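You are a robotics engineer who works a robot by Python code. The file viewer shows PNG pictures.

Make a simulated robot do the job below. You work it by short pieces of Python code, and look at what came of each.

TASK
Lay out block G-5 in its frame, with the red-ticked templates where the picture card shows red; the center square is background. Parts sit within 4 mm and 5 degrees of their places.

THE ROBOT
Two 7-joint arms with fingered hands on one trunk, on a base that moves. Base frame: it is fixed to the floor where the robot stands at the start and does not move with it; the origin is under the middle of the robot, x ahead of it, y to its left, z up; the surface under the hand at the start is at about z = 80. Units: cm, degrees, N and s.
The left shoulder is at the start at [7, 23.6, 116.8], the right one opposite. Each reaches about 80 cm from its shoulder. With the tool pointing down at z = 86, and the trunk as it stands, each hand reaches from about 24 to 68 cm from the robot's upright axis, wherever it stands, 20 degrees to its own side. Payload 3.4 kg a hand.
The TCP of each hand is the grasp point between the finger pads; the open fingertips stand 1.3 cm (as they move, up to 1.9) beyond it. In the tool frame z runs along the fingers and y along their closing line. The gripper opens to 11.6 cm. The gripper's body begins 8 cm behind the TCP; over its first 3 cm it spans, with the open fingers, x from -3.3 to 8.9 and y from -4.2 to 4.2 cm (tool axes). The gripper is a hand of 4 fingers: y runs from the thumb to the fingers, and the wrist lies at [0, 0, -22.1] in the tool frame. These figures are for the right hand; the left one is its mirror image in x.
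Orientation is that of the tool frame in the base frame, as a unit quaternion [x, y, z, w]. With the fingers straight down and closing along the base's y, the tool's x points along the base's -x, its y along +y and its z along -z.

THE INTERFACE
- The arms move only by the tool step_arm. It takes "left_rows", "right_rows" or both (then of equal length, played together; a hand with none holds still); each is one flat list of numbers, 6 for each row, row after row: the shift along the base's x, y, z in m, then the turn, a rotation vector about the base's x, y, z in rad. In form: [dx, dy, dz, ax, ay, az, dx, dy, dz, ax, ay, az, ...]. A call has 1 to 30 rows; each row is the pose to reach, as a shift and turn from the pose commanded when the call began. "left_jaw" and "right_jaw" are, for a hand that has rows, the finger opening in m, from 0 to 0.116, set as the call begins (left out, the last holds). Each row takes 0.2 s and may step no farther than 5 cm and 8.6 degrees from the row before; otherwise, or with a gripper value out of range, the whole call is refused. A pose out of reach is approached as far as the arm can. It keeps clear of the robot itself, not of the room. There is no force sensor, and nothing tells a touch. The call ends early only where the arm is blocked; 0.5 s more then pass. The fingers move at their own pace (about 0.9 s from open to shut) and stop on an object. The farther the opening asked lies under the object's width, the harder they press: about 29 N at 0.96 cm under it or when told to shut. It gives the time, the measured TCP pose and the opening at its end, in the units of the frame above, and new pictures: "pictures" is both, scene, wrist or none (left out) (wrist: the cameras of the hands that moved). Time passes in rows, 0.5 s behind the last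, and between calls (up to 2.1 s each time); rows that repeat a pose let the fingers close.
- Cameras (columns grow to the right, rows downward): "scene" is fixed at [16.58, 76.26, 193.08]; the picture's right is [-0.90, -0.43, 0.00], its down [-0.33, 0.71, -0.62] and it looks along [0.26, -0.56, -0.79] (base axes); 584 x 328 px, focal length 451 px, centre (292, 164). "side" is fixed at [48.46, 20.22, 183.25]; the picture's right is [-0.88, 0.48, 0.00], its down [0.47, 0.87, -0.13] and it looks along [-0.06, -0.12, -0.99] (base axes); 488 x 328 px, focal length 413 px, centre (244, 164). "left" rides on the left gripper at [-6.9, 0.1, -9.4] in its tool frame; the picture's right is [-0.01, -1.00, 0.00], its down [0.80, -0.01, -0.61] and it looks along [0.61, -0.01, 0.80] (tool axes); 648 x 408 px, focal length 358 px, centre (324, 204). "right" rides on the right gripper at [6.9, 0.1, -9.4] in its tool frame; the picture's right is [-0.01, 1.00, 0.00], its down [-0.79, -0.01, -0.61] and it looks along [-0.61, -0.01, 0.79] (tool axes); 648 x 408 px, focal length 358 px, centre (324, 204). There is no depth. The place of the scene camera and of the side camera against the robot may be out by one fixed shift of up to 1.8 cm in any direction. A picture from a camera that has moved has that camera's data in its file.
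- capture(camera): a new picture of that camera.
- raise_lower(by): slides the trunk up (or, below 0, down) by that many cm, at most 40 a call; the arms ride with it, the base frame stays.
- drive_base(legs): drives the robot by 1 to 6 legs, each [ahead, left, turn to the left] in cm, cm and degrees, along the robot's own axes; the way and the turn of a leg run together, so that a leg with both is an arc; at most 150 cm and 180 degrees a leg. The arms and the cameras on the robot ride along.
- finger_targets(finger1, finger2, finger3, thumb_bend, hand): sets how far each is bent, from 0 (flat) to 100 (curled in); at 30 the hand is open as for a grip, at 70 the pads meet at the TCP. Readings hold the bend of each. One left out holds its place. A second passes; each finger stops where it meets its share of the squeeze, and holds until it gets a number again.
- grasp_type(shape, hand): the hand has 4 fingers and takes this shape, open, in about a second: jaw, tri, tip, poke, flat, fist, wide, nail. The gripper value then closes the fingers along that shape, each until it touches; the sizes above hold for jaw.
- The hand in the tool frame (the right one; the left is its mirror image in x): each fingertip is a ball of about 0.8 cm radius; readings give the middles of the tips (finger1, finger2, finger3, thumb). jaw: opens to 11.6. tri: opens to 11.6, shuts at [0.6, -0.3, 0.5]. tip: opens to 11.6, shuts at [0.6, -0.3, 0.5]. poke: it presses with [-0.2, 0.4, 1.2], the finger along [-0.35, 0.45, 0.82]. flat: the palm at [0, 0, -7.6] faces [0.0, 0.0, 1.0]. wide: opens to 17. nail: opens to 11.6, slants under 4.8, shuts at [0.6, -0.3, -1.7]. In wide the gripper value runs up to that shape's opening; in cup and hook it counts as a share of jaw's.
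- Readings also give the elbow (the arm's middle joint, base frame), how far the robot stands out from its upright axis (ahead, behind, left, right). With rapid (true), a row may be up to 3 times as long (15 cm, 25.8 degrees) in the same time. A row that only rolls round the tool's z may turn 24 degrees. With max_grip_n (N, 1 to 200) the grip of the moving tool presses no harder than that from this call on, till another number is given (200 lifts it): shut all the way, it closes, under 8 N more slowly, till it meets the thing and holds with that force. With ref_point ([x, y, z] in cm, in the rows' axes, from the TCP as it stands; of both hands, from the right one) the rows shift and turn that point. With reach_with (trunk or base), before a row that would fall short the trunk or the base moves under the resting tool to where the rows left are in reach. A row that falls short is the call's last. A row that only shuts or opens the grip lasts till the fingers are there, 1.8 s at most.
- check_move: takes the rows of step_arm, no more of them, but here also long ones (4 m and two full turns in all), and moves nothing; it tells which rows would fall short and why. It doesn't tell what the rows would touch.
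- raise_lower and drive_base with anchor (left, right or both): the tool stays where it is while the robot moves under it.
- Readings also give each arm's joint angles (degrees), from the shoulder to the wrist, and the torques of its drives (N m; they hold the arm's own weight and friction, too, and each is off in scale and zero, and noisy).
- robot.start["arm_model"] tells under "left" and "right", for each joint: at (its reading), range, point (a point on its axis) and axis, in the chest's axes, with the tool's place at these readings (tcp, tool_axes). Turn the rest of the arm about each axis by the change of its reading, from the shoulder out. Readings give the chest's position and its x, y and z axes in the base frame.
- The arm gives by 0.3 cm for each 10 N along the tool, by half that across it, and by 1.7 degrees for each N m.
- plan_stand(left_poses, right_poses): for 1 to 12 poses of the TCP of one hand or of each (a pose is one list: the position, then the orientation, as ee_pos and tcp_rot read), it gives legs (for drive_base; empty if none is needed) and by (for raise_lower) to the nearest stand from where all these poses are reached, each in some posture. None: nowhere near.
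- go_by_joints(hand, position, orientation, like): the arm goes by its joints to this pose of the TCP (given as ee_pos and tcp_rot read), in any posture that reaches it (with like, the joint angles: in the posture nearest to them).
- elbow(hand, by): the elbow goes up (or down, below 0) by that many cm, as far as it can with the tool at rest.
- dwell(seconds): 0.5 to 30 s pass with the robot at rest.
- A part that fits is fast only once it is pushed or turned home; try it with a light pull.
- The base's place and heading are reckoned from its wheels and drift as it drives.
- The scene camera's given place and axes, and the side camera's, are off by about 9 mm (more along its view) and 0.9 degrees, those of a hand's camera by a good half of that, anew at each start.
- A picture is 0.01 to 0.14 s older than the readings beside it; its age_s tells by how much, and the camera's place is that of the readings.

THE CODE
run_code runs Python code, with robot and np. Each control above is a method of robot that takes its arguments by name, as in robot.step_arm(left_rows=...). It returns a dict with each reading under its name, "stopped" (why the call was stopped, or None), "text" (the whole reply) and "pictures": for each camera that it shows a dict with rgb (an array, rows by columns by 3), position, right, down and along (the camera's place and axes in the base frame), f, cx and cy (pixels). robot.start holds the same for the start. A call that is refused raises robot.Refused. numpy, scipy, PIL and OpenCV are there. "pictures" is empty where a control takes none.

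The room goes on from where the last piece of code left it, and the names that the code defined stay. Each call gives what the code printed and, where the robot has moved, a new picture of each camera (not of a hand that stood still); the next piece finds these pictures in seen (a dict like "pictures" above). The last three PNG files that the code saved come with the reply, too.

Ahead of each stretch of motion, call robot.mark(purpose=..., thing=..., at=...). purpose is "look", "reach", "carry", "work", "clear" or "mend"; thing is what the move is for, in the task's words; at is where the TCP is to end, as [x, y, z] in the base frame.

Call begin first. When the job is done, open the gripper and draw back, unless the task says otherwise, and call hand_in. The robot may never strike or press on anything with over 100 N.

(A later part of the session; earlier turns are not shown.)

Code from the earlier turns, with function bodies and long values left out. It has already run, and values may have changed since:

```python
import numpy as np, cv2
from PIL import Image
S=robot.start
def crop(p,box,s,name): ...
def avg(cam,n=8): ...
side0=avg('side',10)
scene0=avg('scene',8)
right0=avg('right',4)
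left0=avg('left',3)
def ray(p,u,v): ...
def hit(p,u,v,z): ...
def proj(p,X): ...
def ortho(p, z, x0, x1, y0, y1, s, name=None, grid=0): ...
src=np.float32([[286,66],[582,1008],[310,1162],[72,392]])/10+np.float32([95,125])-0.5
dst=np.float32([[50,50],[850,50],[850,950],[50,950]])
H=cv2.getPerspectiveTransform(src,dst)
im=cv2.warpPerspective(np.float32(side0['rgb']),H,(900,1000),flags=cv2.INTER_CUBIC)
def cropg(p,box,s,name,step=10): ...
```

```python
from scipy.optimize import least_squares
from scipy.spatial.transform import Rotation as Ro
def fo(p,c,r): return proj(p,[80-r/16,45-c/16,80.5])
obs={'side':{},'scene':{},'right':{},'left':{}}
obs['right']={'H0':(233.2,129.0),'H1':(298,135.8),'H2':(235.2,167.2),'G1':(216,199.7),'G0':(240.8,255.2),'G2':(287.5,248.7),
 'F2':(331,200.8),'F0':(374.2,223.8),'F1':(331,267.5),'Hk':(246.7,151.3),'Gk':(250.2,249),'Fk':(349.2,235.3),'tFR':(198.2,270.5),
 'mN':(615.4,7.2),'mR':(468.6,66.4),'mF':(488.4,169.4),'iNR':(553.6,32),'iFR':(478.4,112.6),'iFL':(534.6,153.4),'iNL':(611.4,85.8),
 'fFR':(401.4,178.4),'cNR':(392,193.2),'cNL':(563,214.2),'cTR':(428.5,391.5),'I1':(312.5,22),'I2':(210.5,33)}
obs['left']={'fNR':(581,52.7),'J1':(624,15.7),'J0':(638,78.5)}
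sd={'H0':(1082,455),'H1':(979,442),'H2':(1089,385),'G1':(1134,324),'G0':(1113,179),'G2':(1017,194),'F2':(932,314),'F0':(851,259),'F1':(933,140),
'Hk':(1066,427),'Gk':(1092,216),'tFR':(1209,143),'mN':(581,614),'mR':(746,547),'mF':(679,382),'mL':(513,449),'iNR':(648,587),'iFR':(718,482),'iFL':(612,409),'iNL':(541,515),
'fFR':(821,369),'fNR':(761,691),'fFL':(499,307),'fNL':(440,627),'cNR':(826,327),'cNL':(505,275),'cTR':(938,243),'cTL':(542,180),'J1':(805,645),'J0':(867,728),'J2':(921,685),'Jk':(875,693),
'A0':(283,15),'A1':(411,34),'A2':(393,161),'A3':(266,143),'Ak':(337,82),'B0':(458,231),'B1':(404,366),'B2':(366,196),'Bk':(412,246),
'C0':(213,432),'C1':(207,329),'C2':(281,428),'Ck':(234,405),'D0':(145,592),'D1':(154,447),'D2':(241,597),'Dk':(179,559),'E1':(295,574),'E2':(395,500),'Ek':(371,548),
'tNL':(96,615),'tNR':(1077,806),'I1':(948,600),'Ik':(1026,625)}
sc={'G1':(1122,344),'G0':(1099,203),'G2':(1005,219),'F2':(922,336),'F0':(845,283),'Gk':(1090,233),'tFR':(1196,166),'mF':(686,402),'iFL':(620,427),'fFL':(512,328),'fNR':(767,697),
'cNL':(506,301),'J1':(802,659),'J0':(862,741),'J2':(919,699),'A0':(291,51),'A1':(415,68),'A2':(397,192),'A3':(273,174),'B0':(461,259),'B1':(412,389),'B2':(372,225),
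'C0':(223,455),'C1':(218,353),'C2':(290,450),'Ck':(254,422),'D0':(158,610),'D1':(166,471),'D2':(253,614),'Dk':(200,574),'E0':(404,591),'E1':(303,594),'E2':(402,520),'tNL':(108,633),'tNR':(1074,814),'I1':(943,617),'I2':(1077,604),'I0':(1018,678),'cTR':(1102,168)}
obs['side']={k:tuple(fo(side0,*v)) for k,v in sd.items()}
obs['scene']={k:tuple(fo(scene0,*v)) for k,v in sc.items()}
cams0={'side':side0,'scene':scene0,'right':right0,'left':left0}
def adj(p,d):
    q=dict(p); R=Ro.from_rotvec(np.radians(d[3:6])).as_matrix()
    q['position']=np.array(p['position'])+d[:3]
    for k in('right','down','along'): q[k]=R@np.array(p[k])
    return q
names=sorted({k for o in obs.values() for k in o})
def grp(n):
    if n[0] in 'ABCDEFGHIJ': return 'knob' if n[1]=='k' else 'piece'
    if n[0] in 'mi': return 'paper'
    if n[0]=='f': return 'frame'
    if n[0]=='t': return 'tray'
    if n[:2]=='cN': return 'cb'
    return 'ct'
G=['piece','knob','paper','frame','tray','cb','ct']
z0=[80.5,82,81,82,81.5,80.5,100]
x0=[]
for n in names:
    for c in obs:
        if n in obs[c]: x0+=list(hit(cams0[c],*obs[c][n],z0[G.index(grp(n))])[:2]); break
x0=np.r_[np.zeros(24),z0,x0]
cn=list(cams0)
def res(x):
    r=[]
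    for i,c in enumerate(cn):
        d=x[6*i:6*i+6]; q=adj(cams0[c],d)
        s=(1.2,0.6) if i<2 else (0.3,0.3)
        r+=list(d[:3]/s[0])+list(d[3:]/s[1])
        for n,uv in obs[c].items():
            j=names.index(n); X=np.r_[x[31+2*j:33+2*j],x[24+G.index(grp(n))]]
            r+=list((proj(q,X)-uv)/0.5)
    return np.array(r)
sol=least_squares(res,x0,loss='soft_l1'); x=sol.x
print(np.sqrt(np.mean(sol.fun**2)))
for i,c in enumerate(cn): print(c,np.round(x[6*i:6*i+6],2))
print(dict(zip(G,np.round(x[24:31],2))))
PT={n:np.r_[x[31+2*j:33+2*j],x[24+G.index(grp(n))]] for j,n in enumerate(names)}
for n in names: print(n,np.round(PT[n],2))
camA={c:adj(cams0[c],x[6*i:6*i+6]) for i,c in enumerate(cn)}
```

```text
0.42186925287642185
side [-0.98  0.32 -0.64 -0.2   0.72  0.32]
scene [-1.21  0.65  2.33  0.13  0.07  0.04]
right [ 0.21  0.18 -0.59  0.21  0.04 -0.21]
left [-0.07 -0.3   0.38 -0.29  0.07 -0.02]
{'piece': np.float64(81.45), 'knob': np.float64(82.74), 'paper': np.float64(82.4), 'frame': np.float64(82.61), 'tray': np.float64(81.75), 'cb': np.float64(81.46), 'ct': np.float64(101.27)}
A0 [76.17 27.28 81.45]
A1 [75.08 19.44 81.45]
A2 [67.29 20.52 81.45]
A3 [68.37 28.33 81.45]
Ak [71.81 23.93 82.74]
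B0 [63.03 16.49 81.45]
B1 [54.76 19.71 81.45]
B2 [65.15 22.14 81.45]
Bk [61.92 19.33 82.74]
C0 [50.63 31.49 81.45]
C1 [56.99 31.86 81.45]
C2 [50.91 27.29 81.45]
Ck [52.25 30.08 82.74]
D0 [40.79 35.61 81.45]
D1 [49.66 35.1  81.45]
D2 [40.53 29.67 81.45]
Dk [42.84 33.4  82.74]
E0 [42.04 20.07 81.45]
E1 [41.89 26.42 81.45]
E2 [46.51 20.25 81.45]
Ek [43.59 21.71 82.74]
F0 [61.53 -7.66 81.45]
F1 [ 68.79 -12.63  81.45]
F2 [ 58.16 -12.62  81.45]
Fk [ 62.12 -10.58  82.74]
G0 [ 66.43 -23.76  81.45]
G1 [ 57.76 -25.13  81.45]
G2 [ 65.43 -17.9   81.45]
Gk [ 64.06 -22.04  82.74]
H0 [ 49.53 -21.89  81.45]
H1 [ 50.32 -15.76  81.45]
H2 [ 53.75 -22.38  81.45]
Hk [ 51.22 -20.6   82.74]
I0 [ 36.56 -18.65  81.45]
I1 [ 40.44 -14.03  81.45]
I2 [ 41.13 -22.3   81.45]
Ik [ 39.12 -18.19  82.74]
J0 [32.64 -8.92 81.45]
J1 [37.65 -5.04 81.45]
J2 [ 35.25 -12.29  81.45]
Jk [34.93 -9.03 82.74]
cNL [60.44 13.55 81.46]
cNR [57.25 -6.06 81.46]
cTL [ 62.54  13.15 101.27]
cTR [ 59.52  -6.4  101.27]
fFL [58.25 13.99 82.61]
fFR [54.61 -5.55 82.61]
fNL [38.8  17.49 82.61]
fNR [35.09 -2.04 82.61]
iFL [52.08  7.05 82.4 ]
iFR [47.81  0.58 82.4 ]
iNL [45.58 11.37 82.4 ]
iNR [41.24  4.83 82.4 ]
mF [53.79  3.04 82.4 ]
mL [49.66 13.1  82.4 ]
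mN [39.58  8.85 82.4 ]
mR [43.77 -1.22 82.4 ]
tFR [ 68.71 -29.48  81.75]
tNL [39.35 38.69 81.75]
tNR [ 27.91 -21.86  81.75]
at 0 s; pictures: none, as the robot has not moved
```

```python
robot.mark(purpose="reach",thing="large red-ticked G5 template (left)",at=[42.8,33.4,90])
r=robot.grasp_type(shape="tip",hand="left")
print(r['text'])
```

```text
t: 0.9
left_ee_pos: [36.31, 19.4, 103.53]
left_tcp_rot: [0.0, 1.0, 0.0, -0.001]
left_opening: 11.57
left_shape: tip
left_bend: [30.0, 30.0, 30.0, 30.0]
left_fingertips: [[-1.86, 6.63, 0.45], [1.94, 6.64, 0.59], [1.92, -6.61, 0.55], [-1.91, -6.59, 0.54]]
left_joint angles: [77.7, 56.6, -58.6, 127.8, -82.2, 110.7, -19.2]
left_joint torques: [7.98, 1.26, 3.94, -0.62, 0.04, -0.05, -0.03]
left_elbow: [24.05, 45.02, 114.57]
right_ee_pos: [41.58, -13.29, 103.99]
right_tcp_rot: [0.0, 1.0, 0.0, -0.001]
right_opening: 11.61
right_shape: jaw
right_bend: [30.0, 30.0, 30.0, 30.0]
right_fingertips: [[1.89, 6.66, 0.57], [-1.84, 6.53, 0.52], [-1.89, -6.59, 0.5], [1.94, -6.61, 0.59]]
right_joint angles: [77.6, 38.1, -59.0, 112.6, -90.5, 115.1, 161.7]
right_joint torques: [10.59, 0.53, 4.23, 0.1, 0.04, -0.01, 0.04]
right_elbow: [29.67, -38.47, 113.51]
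trunk travel left (down, up): [-67.5, 26.5]
robot x, y, heading: [0.02, -0.13, 0.1]
stands out: [46.0, 26.3, 52.2, 45.7]
chest position: [0.27, -0.03, 116.84]
chest axes: [[1.0, 0.0, -0.0026], [0.0, 1.0, -0.0003], [0.0026, 0.0003, 1.0]]
at 1 s; pictures: scene, side
```

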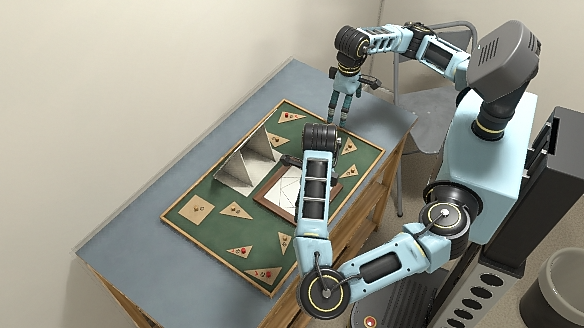

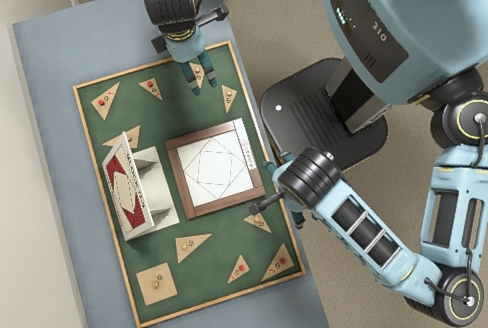

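```python
from scipy.spatial.transform import Slerp
R0=Ro.from_quat([0,1,0,0])
def Rtool(hand,phi,lean=0):
    # phi: heading from TCP to camera; lean>0: wrist leans to camera side
    base=R0 if hand=='left' else Ro.from_euler('z',180,degrees=True)*R0
    return Ro.from_euler('z',phi,degrees=True)*Ro.from_euler('y',lean,degrees=True)*base
CMD={h:[np.array(S[h+'_ee_pos'],float),R0] for h in('left','right')}
LAST=r; VIEWS=[]
def path_rows(hand,wps,vmax=3.5,wmax=7.0,minrows=1,hold=0):
    p0,Rc=CMD[hand]
    ps=[p0]+[np.array(w[0],float) for w in wps]; Rs=[Rc]+[w[1] for w in wps]
    # dense path, corners rounded
    P=[];Q=[]
    for i in range(len(wps)):
        d=np.linalg.norm(ps[i+1]-ps[i]); a=np.degrees((Rs[i+1]*Rs[i].inv()).magnitude())
        v=wps[i][2] if len(wps[i])>2 else vmax
        n=max(2,int(np.ceil(20*max(d/v,a/wmax))))
        t=np.arange(1,n+1)/n
        P+=list(ps[i]+t[:,None]*(ps[i+1]-ps[i])); Q+=list(Slerp([0,1],Ro.concatenate([Rs[i],Rs[i+1]]))(t).as_quat())
    P=np.array(P); N=len(P); k=30
    rv=(Ro.from_quat(Q)*Rc.inv()).as_rotvec()
    Z=np.c_[P-p0,rv]
    if N>25:
        Zp=np.r_[np.zeros((k-1,6)),Z,np.tile(Z[-1],(k-1,1))]
        Z=np.stack([np.convolve(Zp[:,j],np.ones(k)/k,'valid') for j in range(6)],1)
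    n=max(minrows,int(np.ceil(len(Z)/20)))
    idx=np.round(np.arange(1,n+1)*len(Z)/n).astype(int)-1
    Z=Z[idx]; Z=np.r_[Z,np.tile(Z[-1],(hold,1))]
    Z[:,:3]/=100
    return Z
def pose(r,hand): return np.array(r[hand+'_ee_pos'],float),Ro.from_quat(r[hand+'_tcp_rot'])
def move(hand,wps,jaw=None,check=True,**kw):
    global LAST
    ex={k:kw.pop(k) for k in('max_grip_n','reach_with') if k in kw}
    Z=path_rows(hand,wps,**kw)
    assert len(Z)<=30,len(Z)
    a={hand+'_rows':[float(v) for v in Z.ravel()]}
    if jaw is not None: a[hand+'_jaw']=jaw/100
    r=robot.step_arm(**a,**ex); LAST=r
    CMD[hand]=[np.array(wps[-1][0],float),wps[-1][1]]
    p,R=pose(r,hand)
    print('rows',len(Z),'t',r['t'],'stopped',r['stopped'],'pos',p,'err',np.round(p-CMD[hand][0],2),'roterr',np.round(np.degrees((R*CMD[hand][1].inv()).as_rotvec()),2),'open',r[hand+'_opening'])
    print('  joints',r[hand+'_joint angles'],'elbow',r[hand+'_elbow'],'chest',r['chest position'])
    return r
def chk(hand,wps):
    Z=path_rows(hand,wps,vmax=6,wmax=14)
    return robot.check_move(**{hand+'_rows':[float(v) for v in Z.ravel()]})['text']
def snap(hand,n=3,tag=''):
    rs=[robot.capture(camera=hand) for _ in range(n)]
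    p=dict(rs[-1]['pictures'][hand]); p['rgb']=np.mean([np.asarray(q['pictures'][hand]['rgb'],float) for q in rs],0)
    p['hand']=hand; p['tag']=tag
    rr=rs[-1] if hand+'_ee_pos' in rs[-1] else LAST
    p['tcp']=pose(rr,hand); p['tips']=np.array(rr[hand+'_fingertips'])
    VIEWS.append(p); return p
w=[([42.8,33.0,92],Rtool('left',90))]
print(chk('left',w))
r=move('left',w,jaw=2.6)
print(r['text'])
v=snap('left',tag='D hover')
cropg(v,(0,0,648,408),2,'a.png',50)
```

```text
every row is in reach
left fingertips at the last pose, as now bent (base frame): [[36.1, 34.9, 91.6], [36.1, 31.1, 91.6], [49.3, 31.1, 91.6], [49.3, 34.9, 91.6]]
rows 15 t 4.5 stopped None pos [42.73 32.98 92.03] err [-0.07 -0.02  0.03] roterr [-0.16 -0.16  0.  ] open 2.54
  joints [65.1, 74.0, -67.3, 112.8, -96.7, 91.0, 37.3] elbow [16.81, 49.22, 113.96] chest [0.28, 0.21, 117.17]
t: 4.5
left_ee_pos: [42.73, 32.98, 92.03]
left_tcp_rot: [0.707, -0.707, 0.002, 0.0]
left_opening: 2.54
left_shape: tip
left_bend: [61.0, 61.0, 61.0, 61.0]
left_fingertips: [[-1.86, 2.07, 0.53], [1.82, 2.15, 0.52], [1.91, -2.05, 0.43], [-1.96, -2.02, 0.43]]
left_joint angles: [65.1, 74.0, -67.3, 112.8, -96.7, 91.0, 37.3]
left_joint torques: [7.34, 4.55, 4.32, 0.17, -0.01, 0.0, 0.03]
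left_elbow: [16.81, 49.22, 113.96]
right_ee_pos: [41.53, -13.23, 104.05]
right_tcp_rot: [0.0, 1.0, -0.001, -0.001]
right_opening: 11.61
right_shape: jaw
right_bend: [30.0, 30.0, 30.0, 30.0]
right_fingertips: [[1.89, 6.66, 0.57], [-1.84, 6.53, 0.52], [-1.89, -6.59, 0.5], [1.94, -6.61, 0.59]]
right_joint angles: [77.4, 38.3, -59.2, 112.8, -90.6, 114.8, 161.7]
right_joint torques: [10.6, -0.13, 4.09, -0.03, 0.11, 0.0, -0.01]
right_elbow: [29.78, -38.5, 113.5]
left joints allow a turn about the tool's z of: [210.0, -130.0]
trunk travel left (down, up): [-67.5, 26.5]
robot x, y, heading: [0.02, -0.13, 0.1]
stands out: [48.6, 26.3, 56.1, 45.7]
chest position: [0.28, 0.21, 117.17]
chest axes: [[1.0, 0.0, -0.0025], [0.0, 1.0, -0.0007], [0.0025, 0.0007, 1.0]]
at 5 s; pictures: scene, left, side, a.png
```

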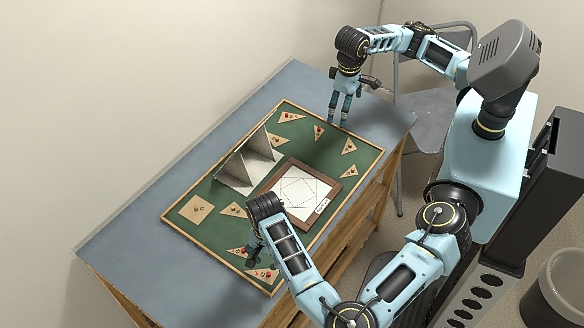

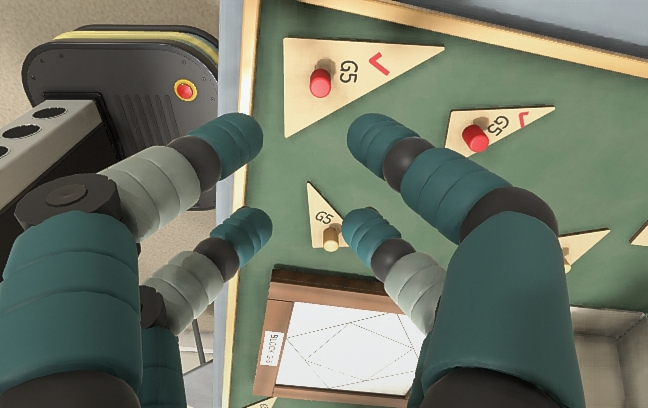

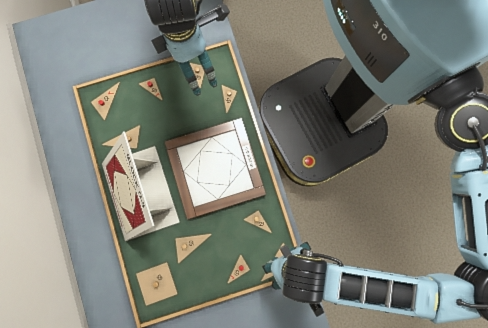

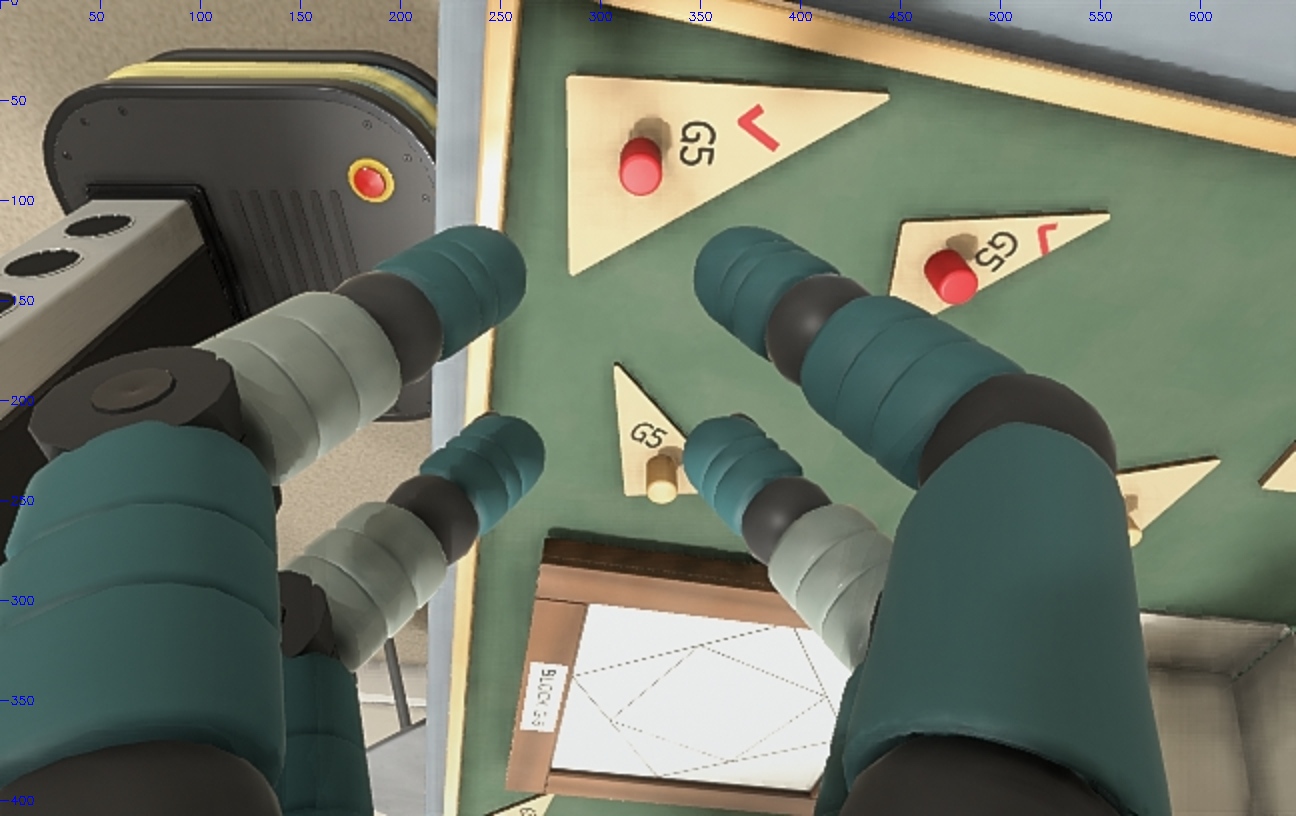

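```python
v1=VIEWS[-1]
print({a:(np.round(b,4).tolist()) for a,b in v1.items() if a in('position','right','down','along','f')})
p,R=v1['tcp']
print('cam in tool',R.inv().apply(np.array(v1['position'])-p),[np.round(R.inv().apply(v1[k]),4) for k in('right','down','along')])
for t in v1['tips']: print(t,proj(v1,p+R.apply(t)))
cropg(v1,(200,20,460,280),5,'a.png',20)
cropg(v1,(240,255,460,408),6,'b.png',20)
cropg(v1,(430,80,648,290),6,'c.png',20)
side1=avg('side',8); scene1=avg('scene',6)
```

```text
{'position': [42.59, 39.79, 101.5], 'right': [1.0, 0.0087, -0.0012], 'down': [0.0076, -0.7927, 0.6095], 'along': [0.0044, -0.6095, -0.7928], 'f': 358.0}
cam in tool [-6.78318305  0.11318305 -9.48958468] [array([-0.0087, -1.    ,  0.004 ]), array([ 0.7944, -0.0093, -0.6072]), array([ 0.6073, -0.0022,  0.7945])]
[-1.86  2.07  0.53] [259.9125425  132.33101592]
[1.82 2.15 0.52] [267.69903363 224.04126142]
[ 1.91 -2.05  0.43] [381.84520546 228.54809355]
[-1.96 -2.02  0.43] [394.53769962 132.10278979]
at 5 s; pictures: a.png, b.png, c.png
```

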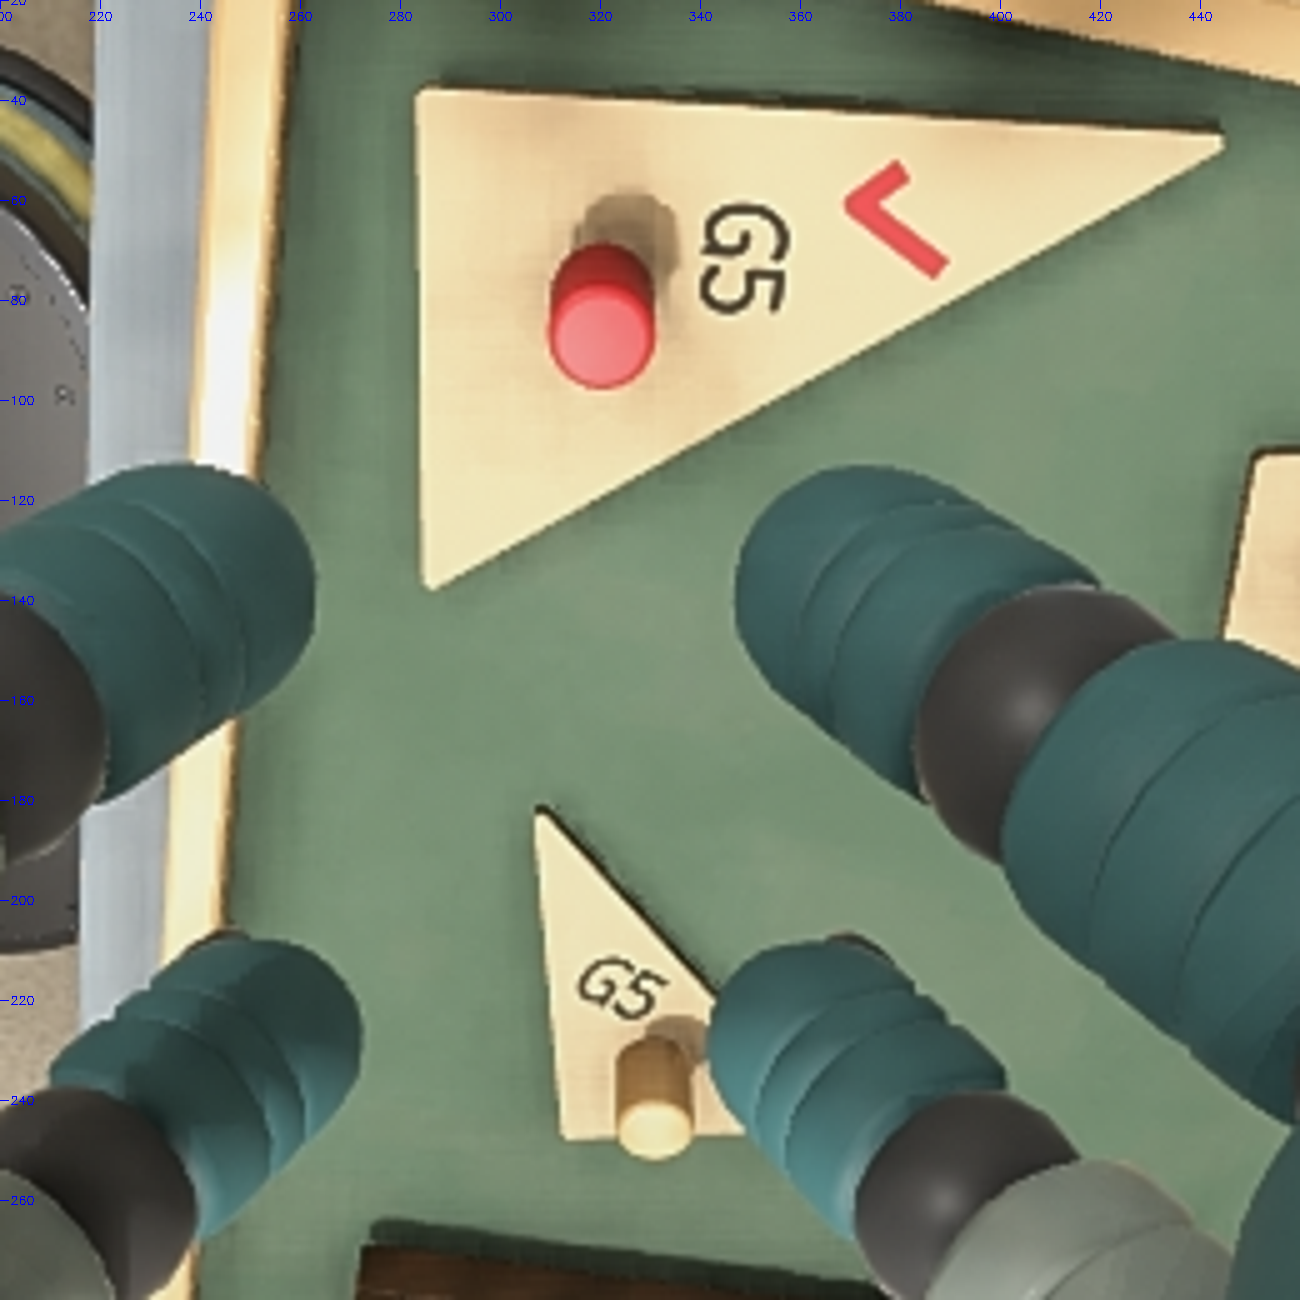

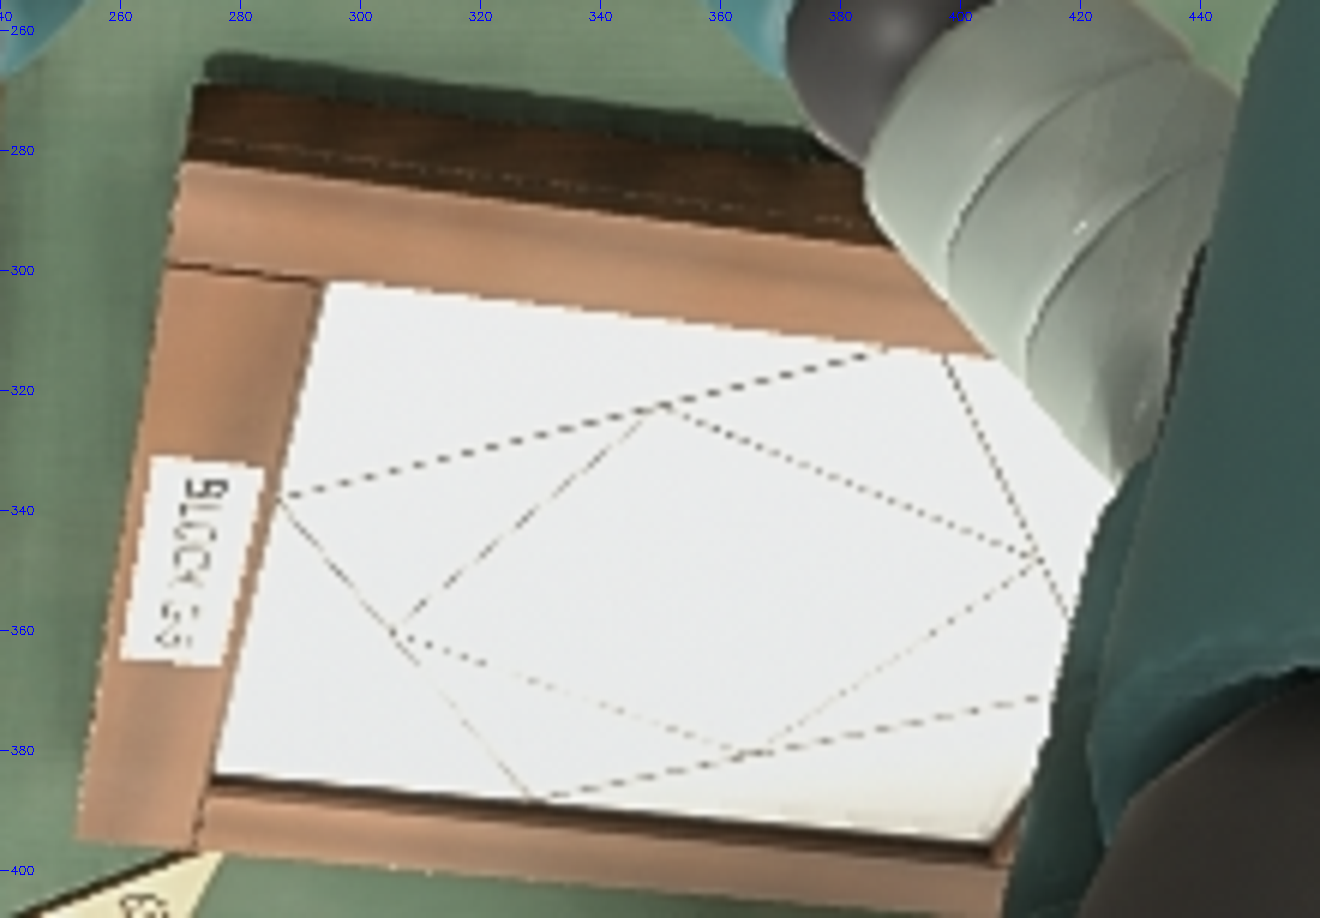

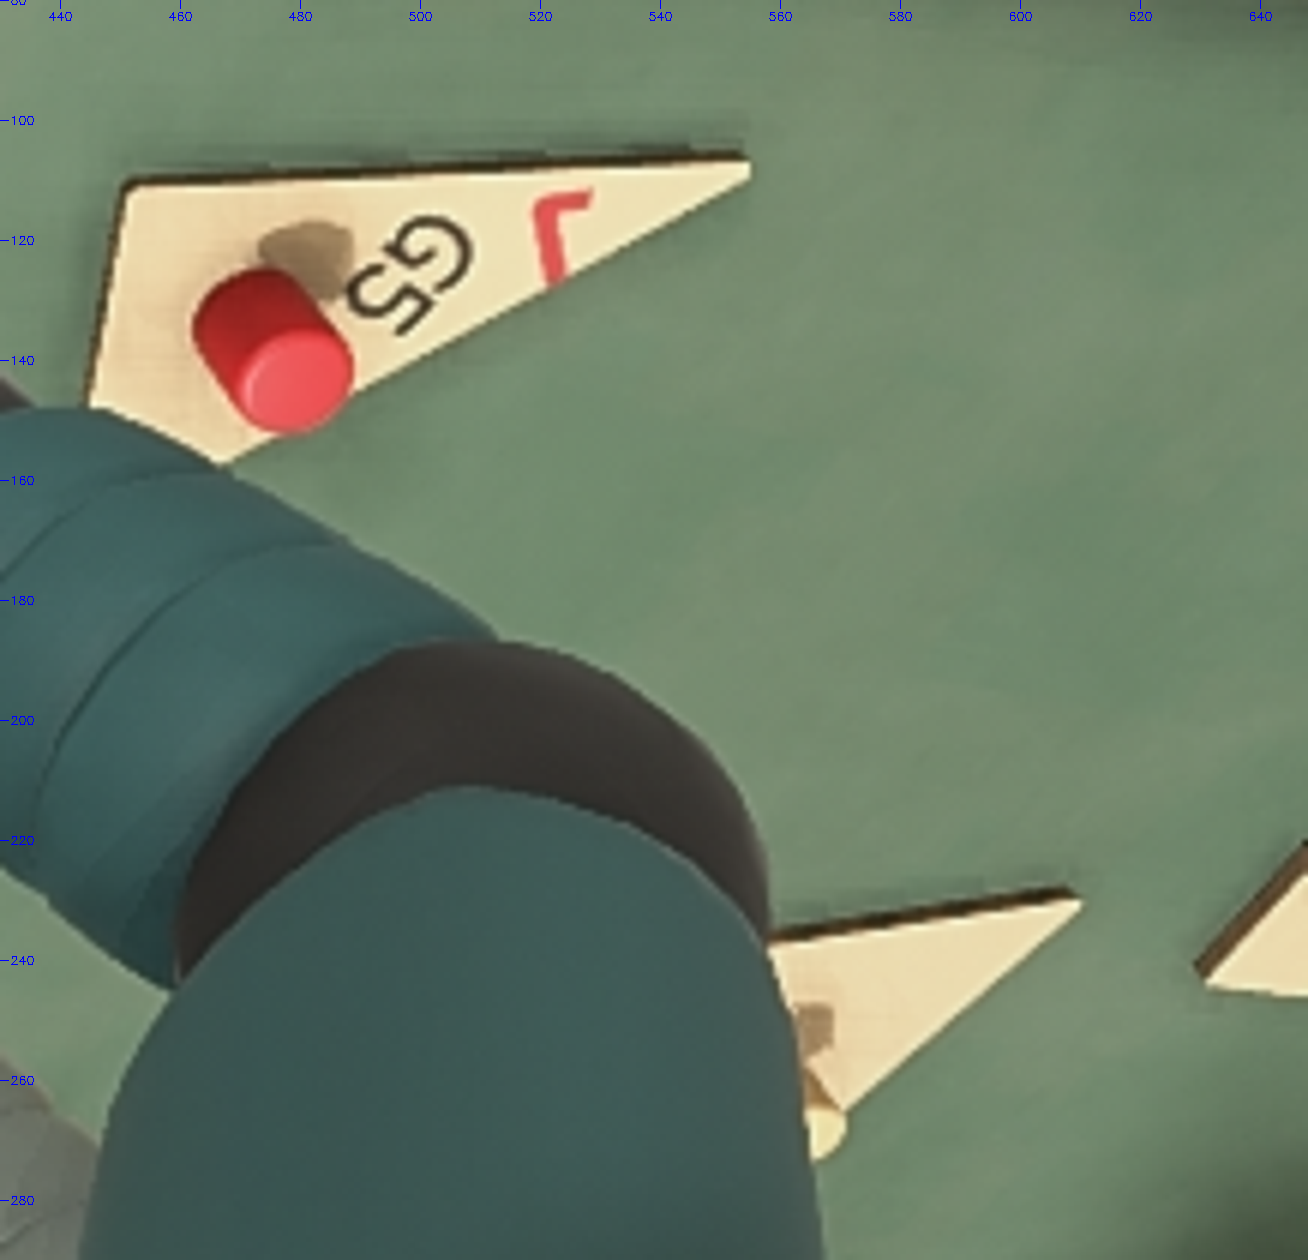

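```python
from scipy.ndimage import map_coordinates, gaussian_filter1d
AL=np.arctan2(0.4,0.6)
def rot2(a): a=np.radians(a); return np.array([[np.cos(a),-np.sin(a)],[np.sin(a),np.cos(a)]])
def tri_local(rin):
    # origin: incentre (knob); +x along long leg; short leg along -y
    a=rin*(1+1/np.tan(AL/2)); b=rin*(1+1/np.tan((np.pi/2-AL)/2))
    o=np.array([-rin,rin]); return np.array([o,o+[a,0],o+[0,-b]])
KIND=dict(A='sq',B='big',C='small',D='big',E='small',F='big',G='big',H='small',J='small')
M={}; PRI={}
def addp(n,v,s=None):
    M[n]=np.atleast_1d(np.array(v,float))
    if s is not None: PRI[n]=(M[n].copy(),np.broadcast_to(np.array(s,float),M[n].shape).copy())
addp('side',[0]*6,[1.5]*3+[.6]*3); addp('scene',[0]*6,[1.5]*3+[.6]*3)
addp('left',[0]*6,[.4]*3+[.4]*3); addp('right',[0]*6,[.4]*3+[.4]*3)
addp('zp',81.45,2); addp('zpaper',82.4,2); addp('rail',0.3,.3); addp('kh',1.3,.5); addp('kr',0.6,.1); addp('th',0.3,.1)
addp('frame',[46.69,5.97,-10.2],[3,3,5]); addp('L',15,.5); addp('rin',7.7,.3); addp('rout',9.9,.3)
addp('big',2.05,.2); addp('small',1.48,.2); addp('sq',3.88,.2)
for k in KIND:
    if k=='A': yaw=-7.9
    else: d=PT[k+'1']-PT[k+'0']; yaw=np.degrees(np.arctan2(d[1],d[0]))
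    addp(k,[*PT[k+'k'][:2],yaw],[3,3,10])
def poly_local(k,m):
    if KIND[k]=='sq': h=m['sq'][0]; return np.array([[h,h],[h,-h],[-h,-h],[-h,h]])
    return tri_local(m[KIND[k]][0])
def camc(v,m):
    B=np.array([v['right'],v['down'],v['along']],float).T
    U,_,Vt=np.linalg.svd(B); B=U@Vt
    d=m[v['cam']].copy()
    if 'id' in v and v['id'] in m: d=d+m[v['id']]
    B2=B@Ro.from_rotvec(np.radians(d[3:])).as_matrix()
    return dict(position=np.array(v['position'])+B@d[:3],right=B2[:,0],down=B2[:,1],along=B2[:,2],f=v['f'],cx=v['cx'],cy=v['cy'],rgb=v['rgb'])
def piece_tf(name,m):
    # name: 'D' on felt, 'D@' in the frame, 'D#n' held (free 6-dof); returns R,t of the top face
    q=m[name]
    if '#' in name: return (Ro.from_rotvec(np.radians([q[4],q[5],0]))*Ro.from_euler('z',q[2],degrees=True)).as_matrix(),np.array([q[0],q[1],q[3]])
    z=m['zp'][0] if '@' not in name else m['zpaper'][0]+m['th'][0]
    return Ro.from_euler('z',q[2],degrees=True).as_matrix(),np.array([q[0],q[1],z])
def piece_pts(name,m,dz=0):
    R,t=piece_tf(name,m); L=poly_local(name[0],m); return np.c_[L,np.full(len(L),dz)]@R.T+t
def fr(m,uv,z):
    f=m['frame']; uv=np.atleast_2d(uv); return np.c_[uv@rot2(f[2]).T+f[:2],np.full(len(uv),z)]
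def block(m):
    h=m['L'][0]/2; o=np.array([[h,h],[h,-h],[-h,-h],[-h,h]])
    mid=o+0.6*(np.roll(o,-1,0)-o); inn=mid+0.6*(np.roll(mid,-1,0)-mid); return o,mid,inn
def seg(key,m):
    kind,name,i=key
    if kind=='piece': P=piece_pts(name,m)
    elif kind=='line': P=fr(m,block(m)[name],m['zpaper'][0])
    elif kind=='rail':
        h=m[name][0]; P=fr(m,np.array([[h,h],[h,-h],[-h,-h],[-h,h]]),m['zpaper'][0]+m['rail'][0])
    elif kind=='railb':
        h=m[name][0]; P=fr(m,np.array([[h,h],[h,-h],[-h,-h],[-h,h]]),m['zpaper'][0])
    return P[i],P[(i+1)%len(P)],P.mean(0)
def tipc(v,i):
    p,R=v['tcp']; o=v['open']/2+0.8; s=-1 if v['cam']=='left' else 1
    return p+R.apply([[1.9*s,o,.5],[-1.9*s,o,.5],[-1.9*s,-o,.5],[1.9*s,-o,.5]][i])
def rays(c,uv):
    d=c['along']+np.outer((uv[:,0]-c['cx'])/c['f'],c['right'])+np.outer((uv[:,1]-c['cy'])/c['f'],c['down']); return d
def resid(v,key,uv,m,c):
    if key[0] in('piece','line','rail','railb'):
        a,b,ce=seg(key,m); A,B_=proj(c,a),proj(c,b); t=(B_-A)/np.linalg.norm(B_-A)
        return (uv-A)@np.array([-t[1],t[0]])
    if key[0]=='pt':
        kind,name,i=key[1]; return (proj(c,seg(key[1],m)[0])-uv).ravel()
    if key[0] in('ktop','kbot','kpt'):
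        R,t=piece_tf(key[1],m); ce=t+R[:,2]*(m['kh'][0] if key[0]!='kbot' else 0)
        if key[0]=='kpt': return (proj(c,ce)-uv).ravel()
        d=rays(c,uv); s=((ce-c['position'])@R[:,2])/(d@R[:,2]); X=c['position']+d*s[:,None]
        return (np.linalg.norm(X-ce,axis=1)-m['kr'][0])*c['f']/s
    if key[0]=='tip':
        ce=tipc(v,key[1])-c['position']; d=rays(c,uv); d/=np.linalg.norm(d,axis=1)[:,None]; n=np.linalg.norm(ce)
        return (np.arccos(d@ce/n)-np.arcsin(m['tipr'][0]/n))*c['f']
    if key[0]=='tippt': return (proj(c,tipc(v,key[1]))-uv).ravel()
addp('tipr',0.8,0.02)
def solve(views,free=None,verbose=True):
    used=set()
    keys=[k for k in M if free is None or k in free]
    sz=[len(M[k]) for k in keys]; off=np.r_[0,np.cumsum(sz)]
    def un(x):
        m=dict(M)
        for j,k in enumerate(keys): m[k]=x[off[j]:off[j+1]]
        return m
    def vres(v,m):
        c=camc(v,m); 
        return np.concatenate([resid(v,key,uv,m,c)*w for key,(uv,w) in v['meas'].items()]+[np.zeros(0)])
    def deps(v):
        d={v['cam'],v.get('id'),'zp','zpaper','rail','kh','kr','th','frame','L','rin','rout','big','small','sq','tipr'}
        for key in v['meas']:
            n=key[1][1] if key[0]=='pt' else key[1]
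            d.add(n)
        return d
    x=np.concatenate([M[k] for k in keys]); D=[deps(v) for v in views]
    for it in range(6):
        m=un(x); Hh=np.zeros((len(x),len(x))); g=np.zeros(len(x))
        for v,d in zip(views,D):
            r0=vres(v,m)
            if not len(r0): continue
            idx=[i for j,k in enumerate(keys) if k in d for i in range(off[j],off[j+1])]
            J=np.zeros((len(r0),len(idx)))
            for a,i in enumerate(idx):
                x2=x.copy(); x2[i]+=1e-4; J[:,a]=(vres(v,un(x2))-r0)/1e-4
            ww=np.concatenate([np.full(len(resid(v,key,uv,m,camc(v,m))),w) for key,(uv,w) in v['meas'].items()])
            pix=r0/ww; rw=1/(1+(pix/(0.6 if it>1 else 3))**2)
            Hh[np.ix_(idx,idx)]+=J.T@(J*rw[:,None]); g[idx]+=J.T@(r0*rw)
        for j,k in enumerate(keys):
            if k in PRI:
                s=slice(off[j],off[j+1]); Hh[s,s]+=np.diag(1/PRI[k][1]**2); g[s]+=(x[s]-PRI[k][0])/PRI[k][1]**2
        dx=-np.linalg.solve(Hh,g); x=x+dx
        if it>2 and np.abs(dx).max()<2e-3: break
    m=un(x); M.update({k:m[k].copy() for k in keys})
    sd=np.sqrt(np.diag(np.linalg.inv(Hh))); SD.update({k:sd[off[j]:off[j+1]] for j,k in enumerate(keys)})
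SD={}
def show(*ks):
    for k in ks: print(' ',k,np.round(M[k],2),'+-',np.round(SD.get(k,0),2))
def reg(v,cam,id=None,r=None):
    v['cam']=cam; v['meas']={}
    if id: v['id']=id; addp(id,[0]*6,[.03]*3+[.06]*3)
    if r is not None: v['tcp']=pose(r,cam); v['open']=r[cam+'_opening']
    return v
reg(side1,'side'); reg(scene1,'scene'); reg(right0,'right','v0r',S); reg(left0,'left','v0l',S); reg(v1,'left','v1',LAST)
mm={'mF':('line',1,0),'mR':('line',1,1),'mN':('line',1,2),'mL':('line',1,3),'iFR':('line',2,0),'iNR':('line',2,1),'iNL':('line',2,2),'iFL':('line',2,3),
    'fFL':('rail','rout',0),'fFR':('rail','rout',1),'fNR':('rail','rout',2),'fNL':('rail','rout',3)}
def addpts(v,o,w=1.):
    for n,uv in o.items():
        uv=np.array(uv,float)
        if n in mm: v['meas'][('pt',mm[n])]=(uv,w)
        elif n[0] in KIND and n[-1]=='k': v['meas'][('kpt',n[:-1])]=(uv,w)
        elif n[0] in KIND: v['meas'][('pt',('piece',n[:-1],int(n[-1])))]=(uv,w*.5)
        elif n[:3]=='tip': v['meas'][('tippt',int(n[3]))]=(uv,w)
addpts(side1,obs['side']); addpts(scene1,obs['scene']); addpts(right0,obs['right']); addpts(left0,obs['left'])
addpts(v1,{'D0':(283,37.4),'D1':(450,46.7),'D2':(284.5,139.5),'Dk':(320.4,87),'E1':(306.5,179.5),'E0':(312.2,248),'Ek':(331,245.8),'C0':(451,111),'C1':(559,106.5),'Ck':(479.5,143.7),
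 'B2':(612,230),'A3':(630.5,244),'mN':(286,338),'iNL':(350,322.5),'iFL':(413,348),'iNR':(305.5,360),'iFR':(365,380.8),'mR':(329,388.5),'fNL':(270.3,282),'fNR':(253,394),
 'tip0':(236,139.5),'tip3':(374.5,139.5),'tip1':(250.5,229),'tip2':(364,229)})
VV=[side1,scene1,right0,left0,v1]
solve(VV); show(*M)
def overlay(v,name,box=None,s=2,pieces=None):
    box=box or (0,0,v['rgb'].shape[1],v['rgb'].shape[0])
    im=cropg(v,box,s,name,50 if s<4 else 20); c=camc(v,M)
    T=lambda X:np.round((proj(c,X)-box[:2])*s*8).astype(np.int32)
    for k in (pieces or v.get('pieces',KIND)):
        P=piece_pts(k,M)
        if ((P-c['position'])@c['along']).min()<1: continue
        cv2.polylines(im,[T(P)],True,(255,0,255),1,cv2.LINE_AA,3)
        R,t=piece_tf(k,M); a=np.linspace(0,6.283,30)
        cv2.polylines(im,[T(np.c_[np.cos(a)*M['kr'],np.sin(a)*M['kr'],0*a+M['kh']]@R.T+t)],True,(0,255,255),1,cv2.LINE_AA,3)
    for key in [('line',1),('line',2),('rail','rin'),('rail','rout')]:
        P=np.array([seg((*key,i),M)[0] for i in range(4)])
        if ((P-c['position'])@c['along']).min()>1: cv2.polylines(im,[T(P)],True,(0,120,255),1,cv2.LINE_AA,3)
    if 'open' in v:
        for i in range(4):
            ce=tipc(v,i); d=ce-c['position']; n=np.linalg.norm(d); e1=np.cross(d,[0.1,0.2,1]); e1/=np.linalg.norm(e1); e2=np.cross(d/n,e1); a=np.linspace(0,6.283,40)
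            cv2.polylines(im,[T(ce+0.8*(np.outer(np.cos(a),e1)+np.outer(np.sin(a),e2)))],True,(255,255,0),1,cv2.LINE_AA,3)
    for key,(uv,w) in v['meas'].items():
        for q in np.atleast_2d(uv): cv2.circle(im,tuple(np.round((q-box[:2])*s).astype(int)),1,(255,0,0),-1)
    Image.fromarray(im).save(name)
overlay(v1,'a.png'); overlay(right0,'b.png'); overlay(side1,'c.png',(60,30,320,328),4)
```

```text
side [ 1.19 -0.53  0.41  0.27  0.22 -0.36] +- [0.81 0.83 0.55 0.45 0.46 0.25]
  scene [ 0.35  0.16 -1.85  0.19  0.06 -0.03] +- [0.91 0.94 0.8  0.38 0.38 0.34]
  left [ 0.6  -0.17 -0.29 -0.22  0.1   0.19] +- [0.08 0.07 0.12 0.22 0.23 0.22]
  right [ 0.03  0.    0.68 -0.04 -0.05  0.11] +- [0.28 0.23 0.21 0.3  0.31 0.26]
  zp [81.39] +- [0.23]
  zpaper [82.24] +- [0.21]
  rail [0.35] +- [0.08]
  kh [1.35] +- [0.1]
  kr [0.6] +- [0.1]
  th [0.3] +- [0.1]
  frame [ 46.97   5.81 -10.59] +- [0.12 0.19 0.27]
  L [15.14] +- [0.11]
  rin [7.7] +- [0.3]
  rout [9.9] +- [0.06]
  big [2.07] +- [0.03]
  small [1.48] +- [0.03]
  sq [3.93] +- [0.12]
  A [72.13 23.82 -7.77] +- [0.26 0.24 2.08]
  B [ 62.19  19.16 159.44] +- [0.23 0.22 2.27]
  C [52.49 30.04  3.46] +- [0.13 0.13 1.52]
  D [43.09 33.35 -2.67] +- [0.06 0.09 0.75]
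  E [43.87 21.6  92.83] +- [0.09 0.18 1.59]
  F [ 62.41 -10.77 -33.94] +- [0.25 0.29 1.57]
  G [  64.43  -22.28 -170.92] +- [0.28 0.35 1.65]
  H [ 51.53 -20.86  83.25] +- [0.22 0.33 1.82]
  J [35.05 -9.24 37.83] +- [0.19 0.29 1.6 ]
  tipr [0.8] +- [0.02]
  v0r [ 0.  0.  0. -0. -0.  0.] +- [0.03 0.03 0.03 0.06 0.06 0.06]
  v0l [-0.    0.    0.   -0.01 -0.    0.  ] +- [0.03 0.03 0.03 0.06 0.06 0.06]
  v1 [ 0.   -0.   -0.    0.    0.01  0.  ] +- [0.03 0.03 0.03 0.06 0.06 0.06]
at 5 s; pictures: a.png, b.png, c.png
```

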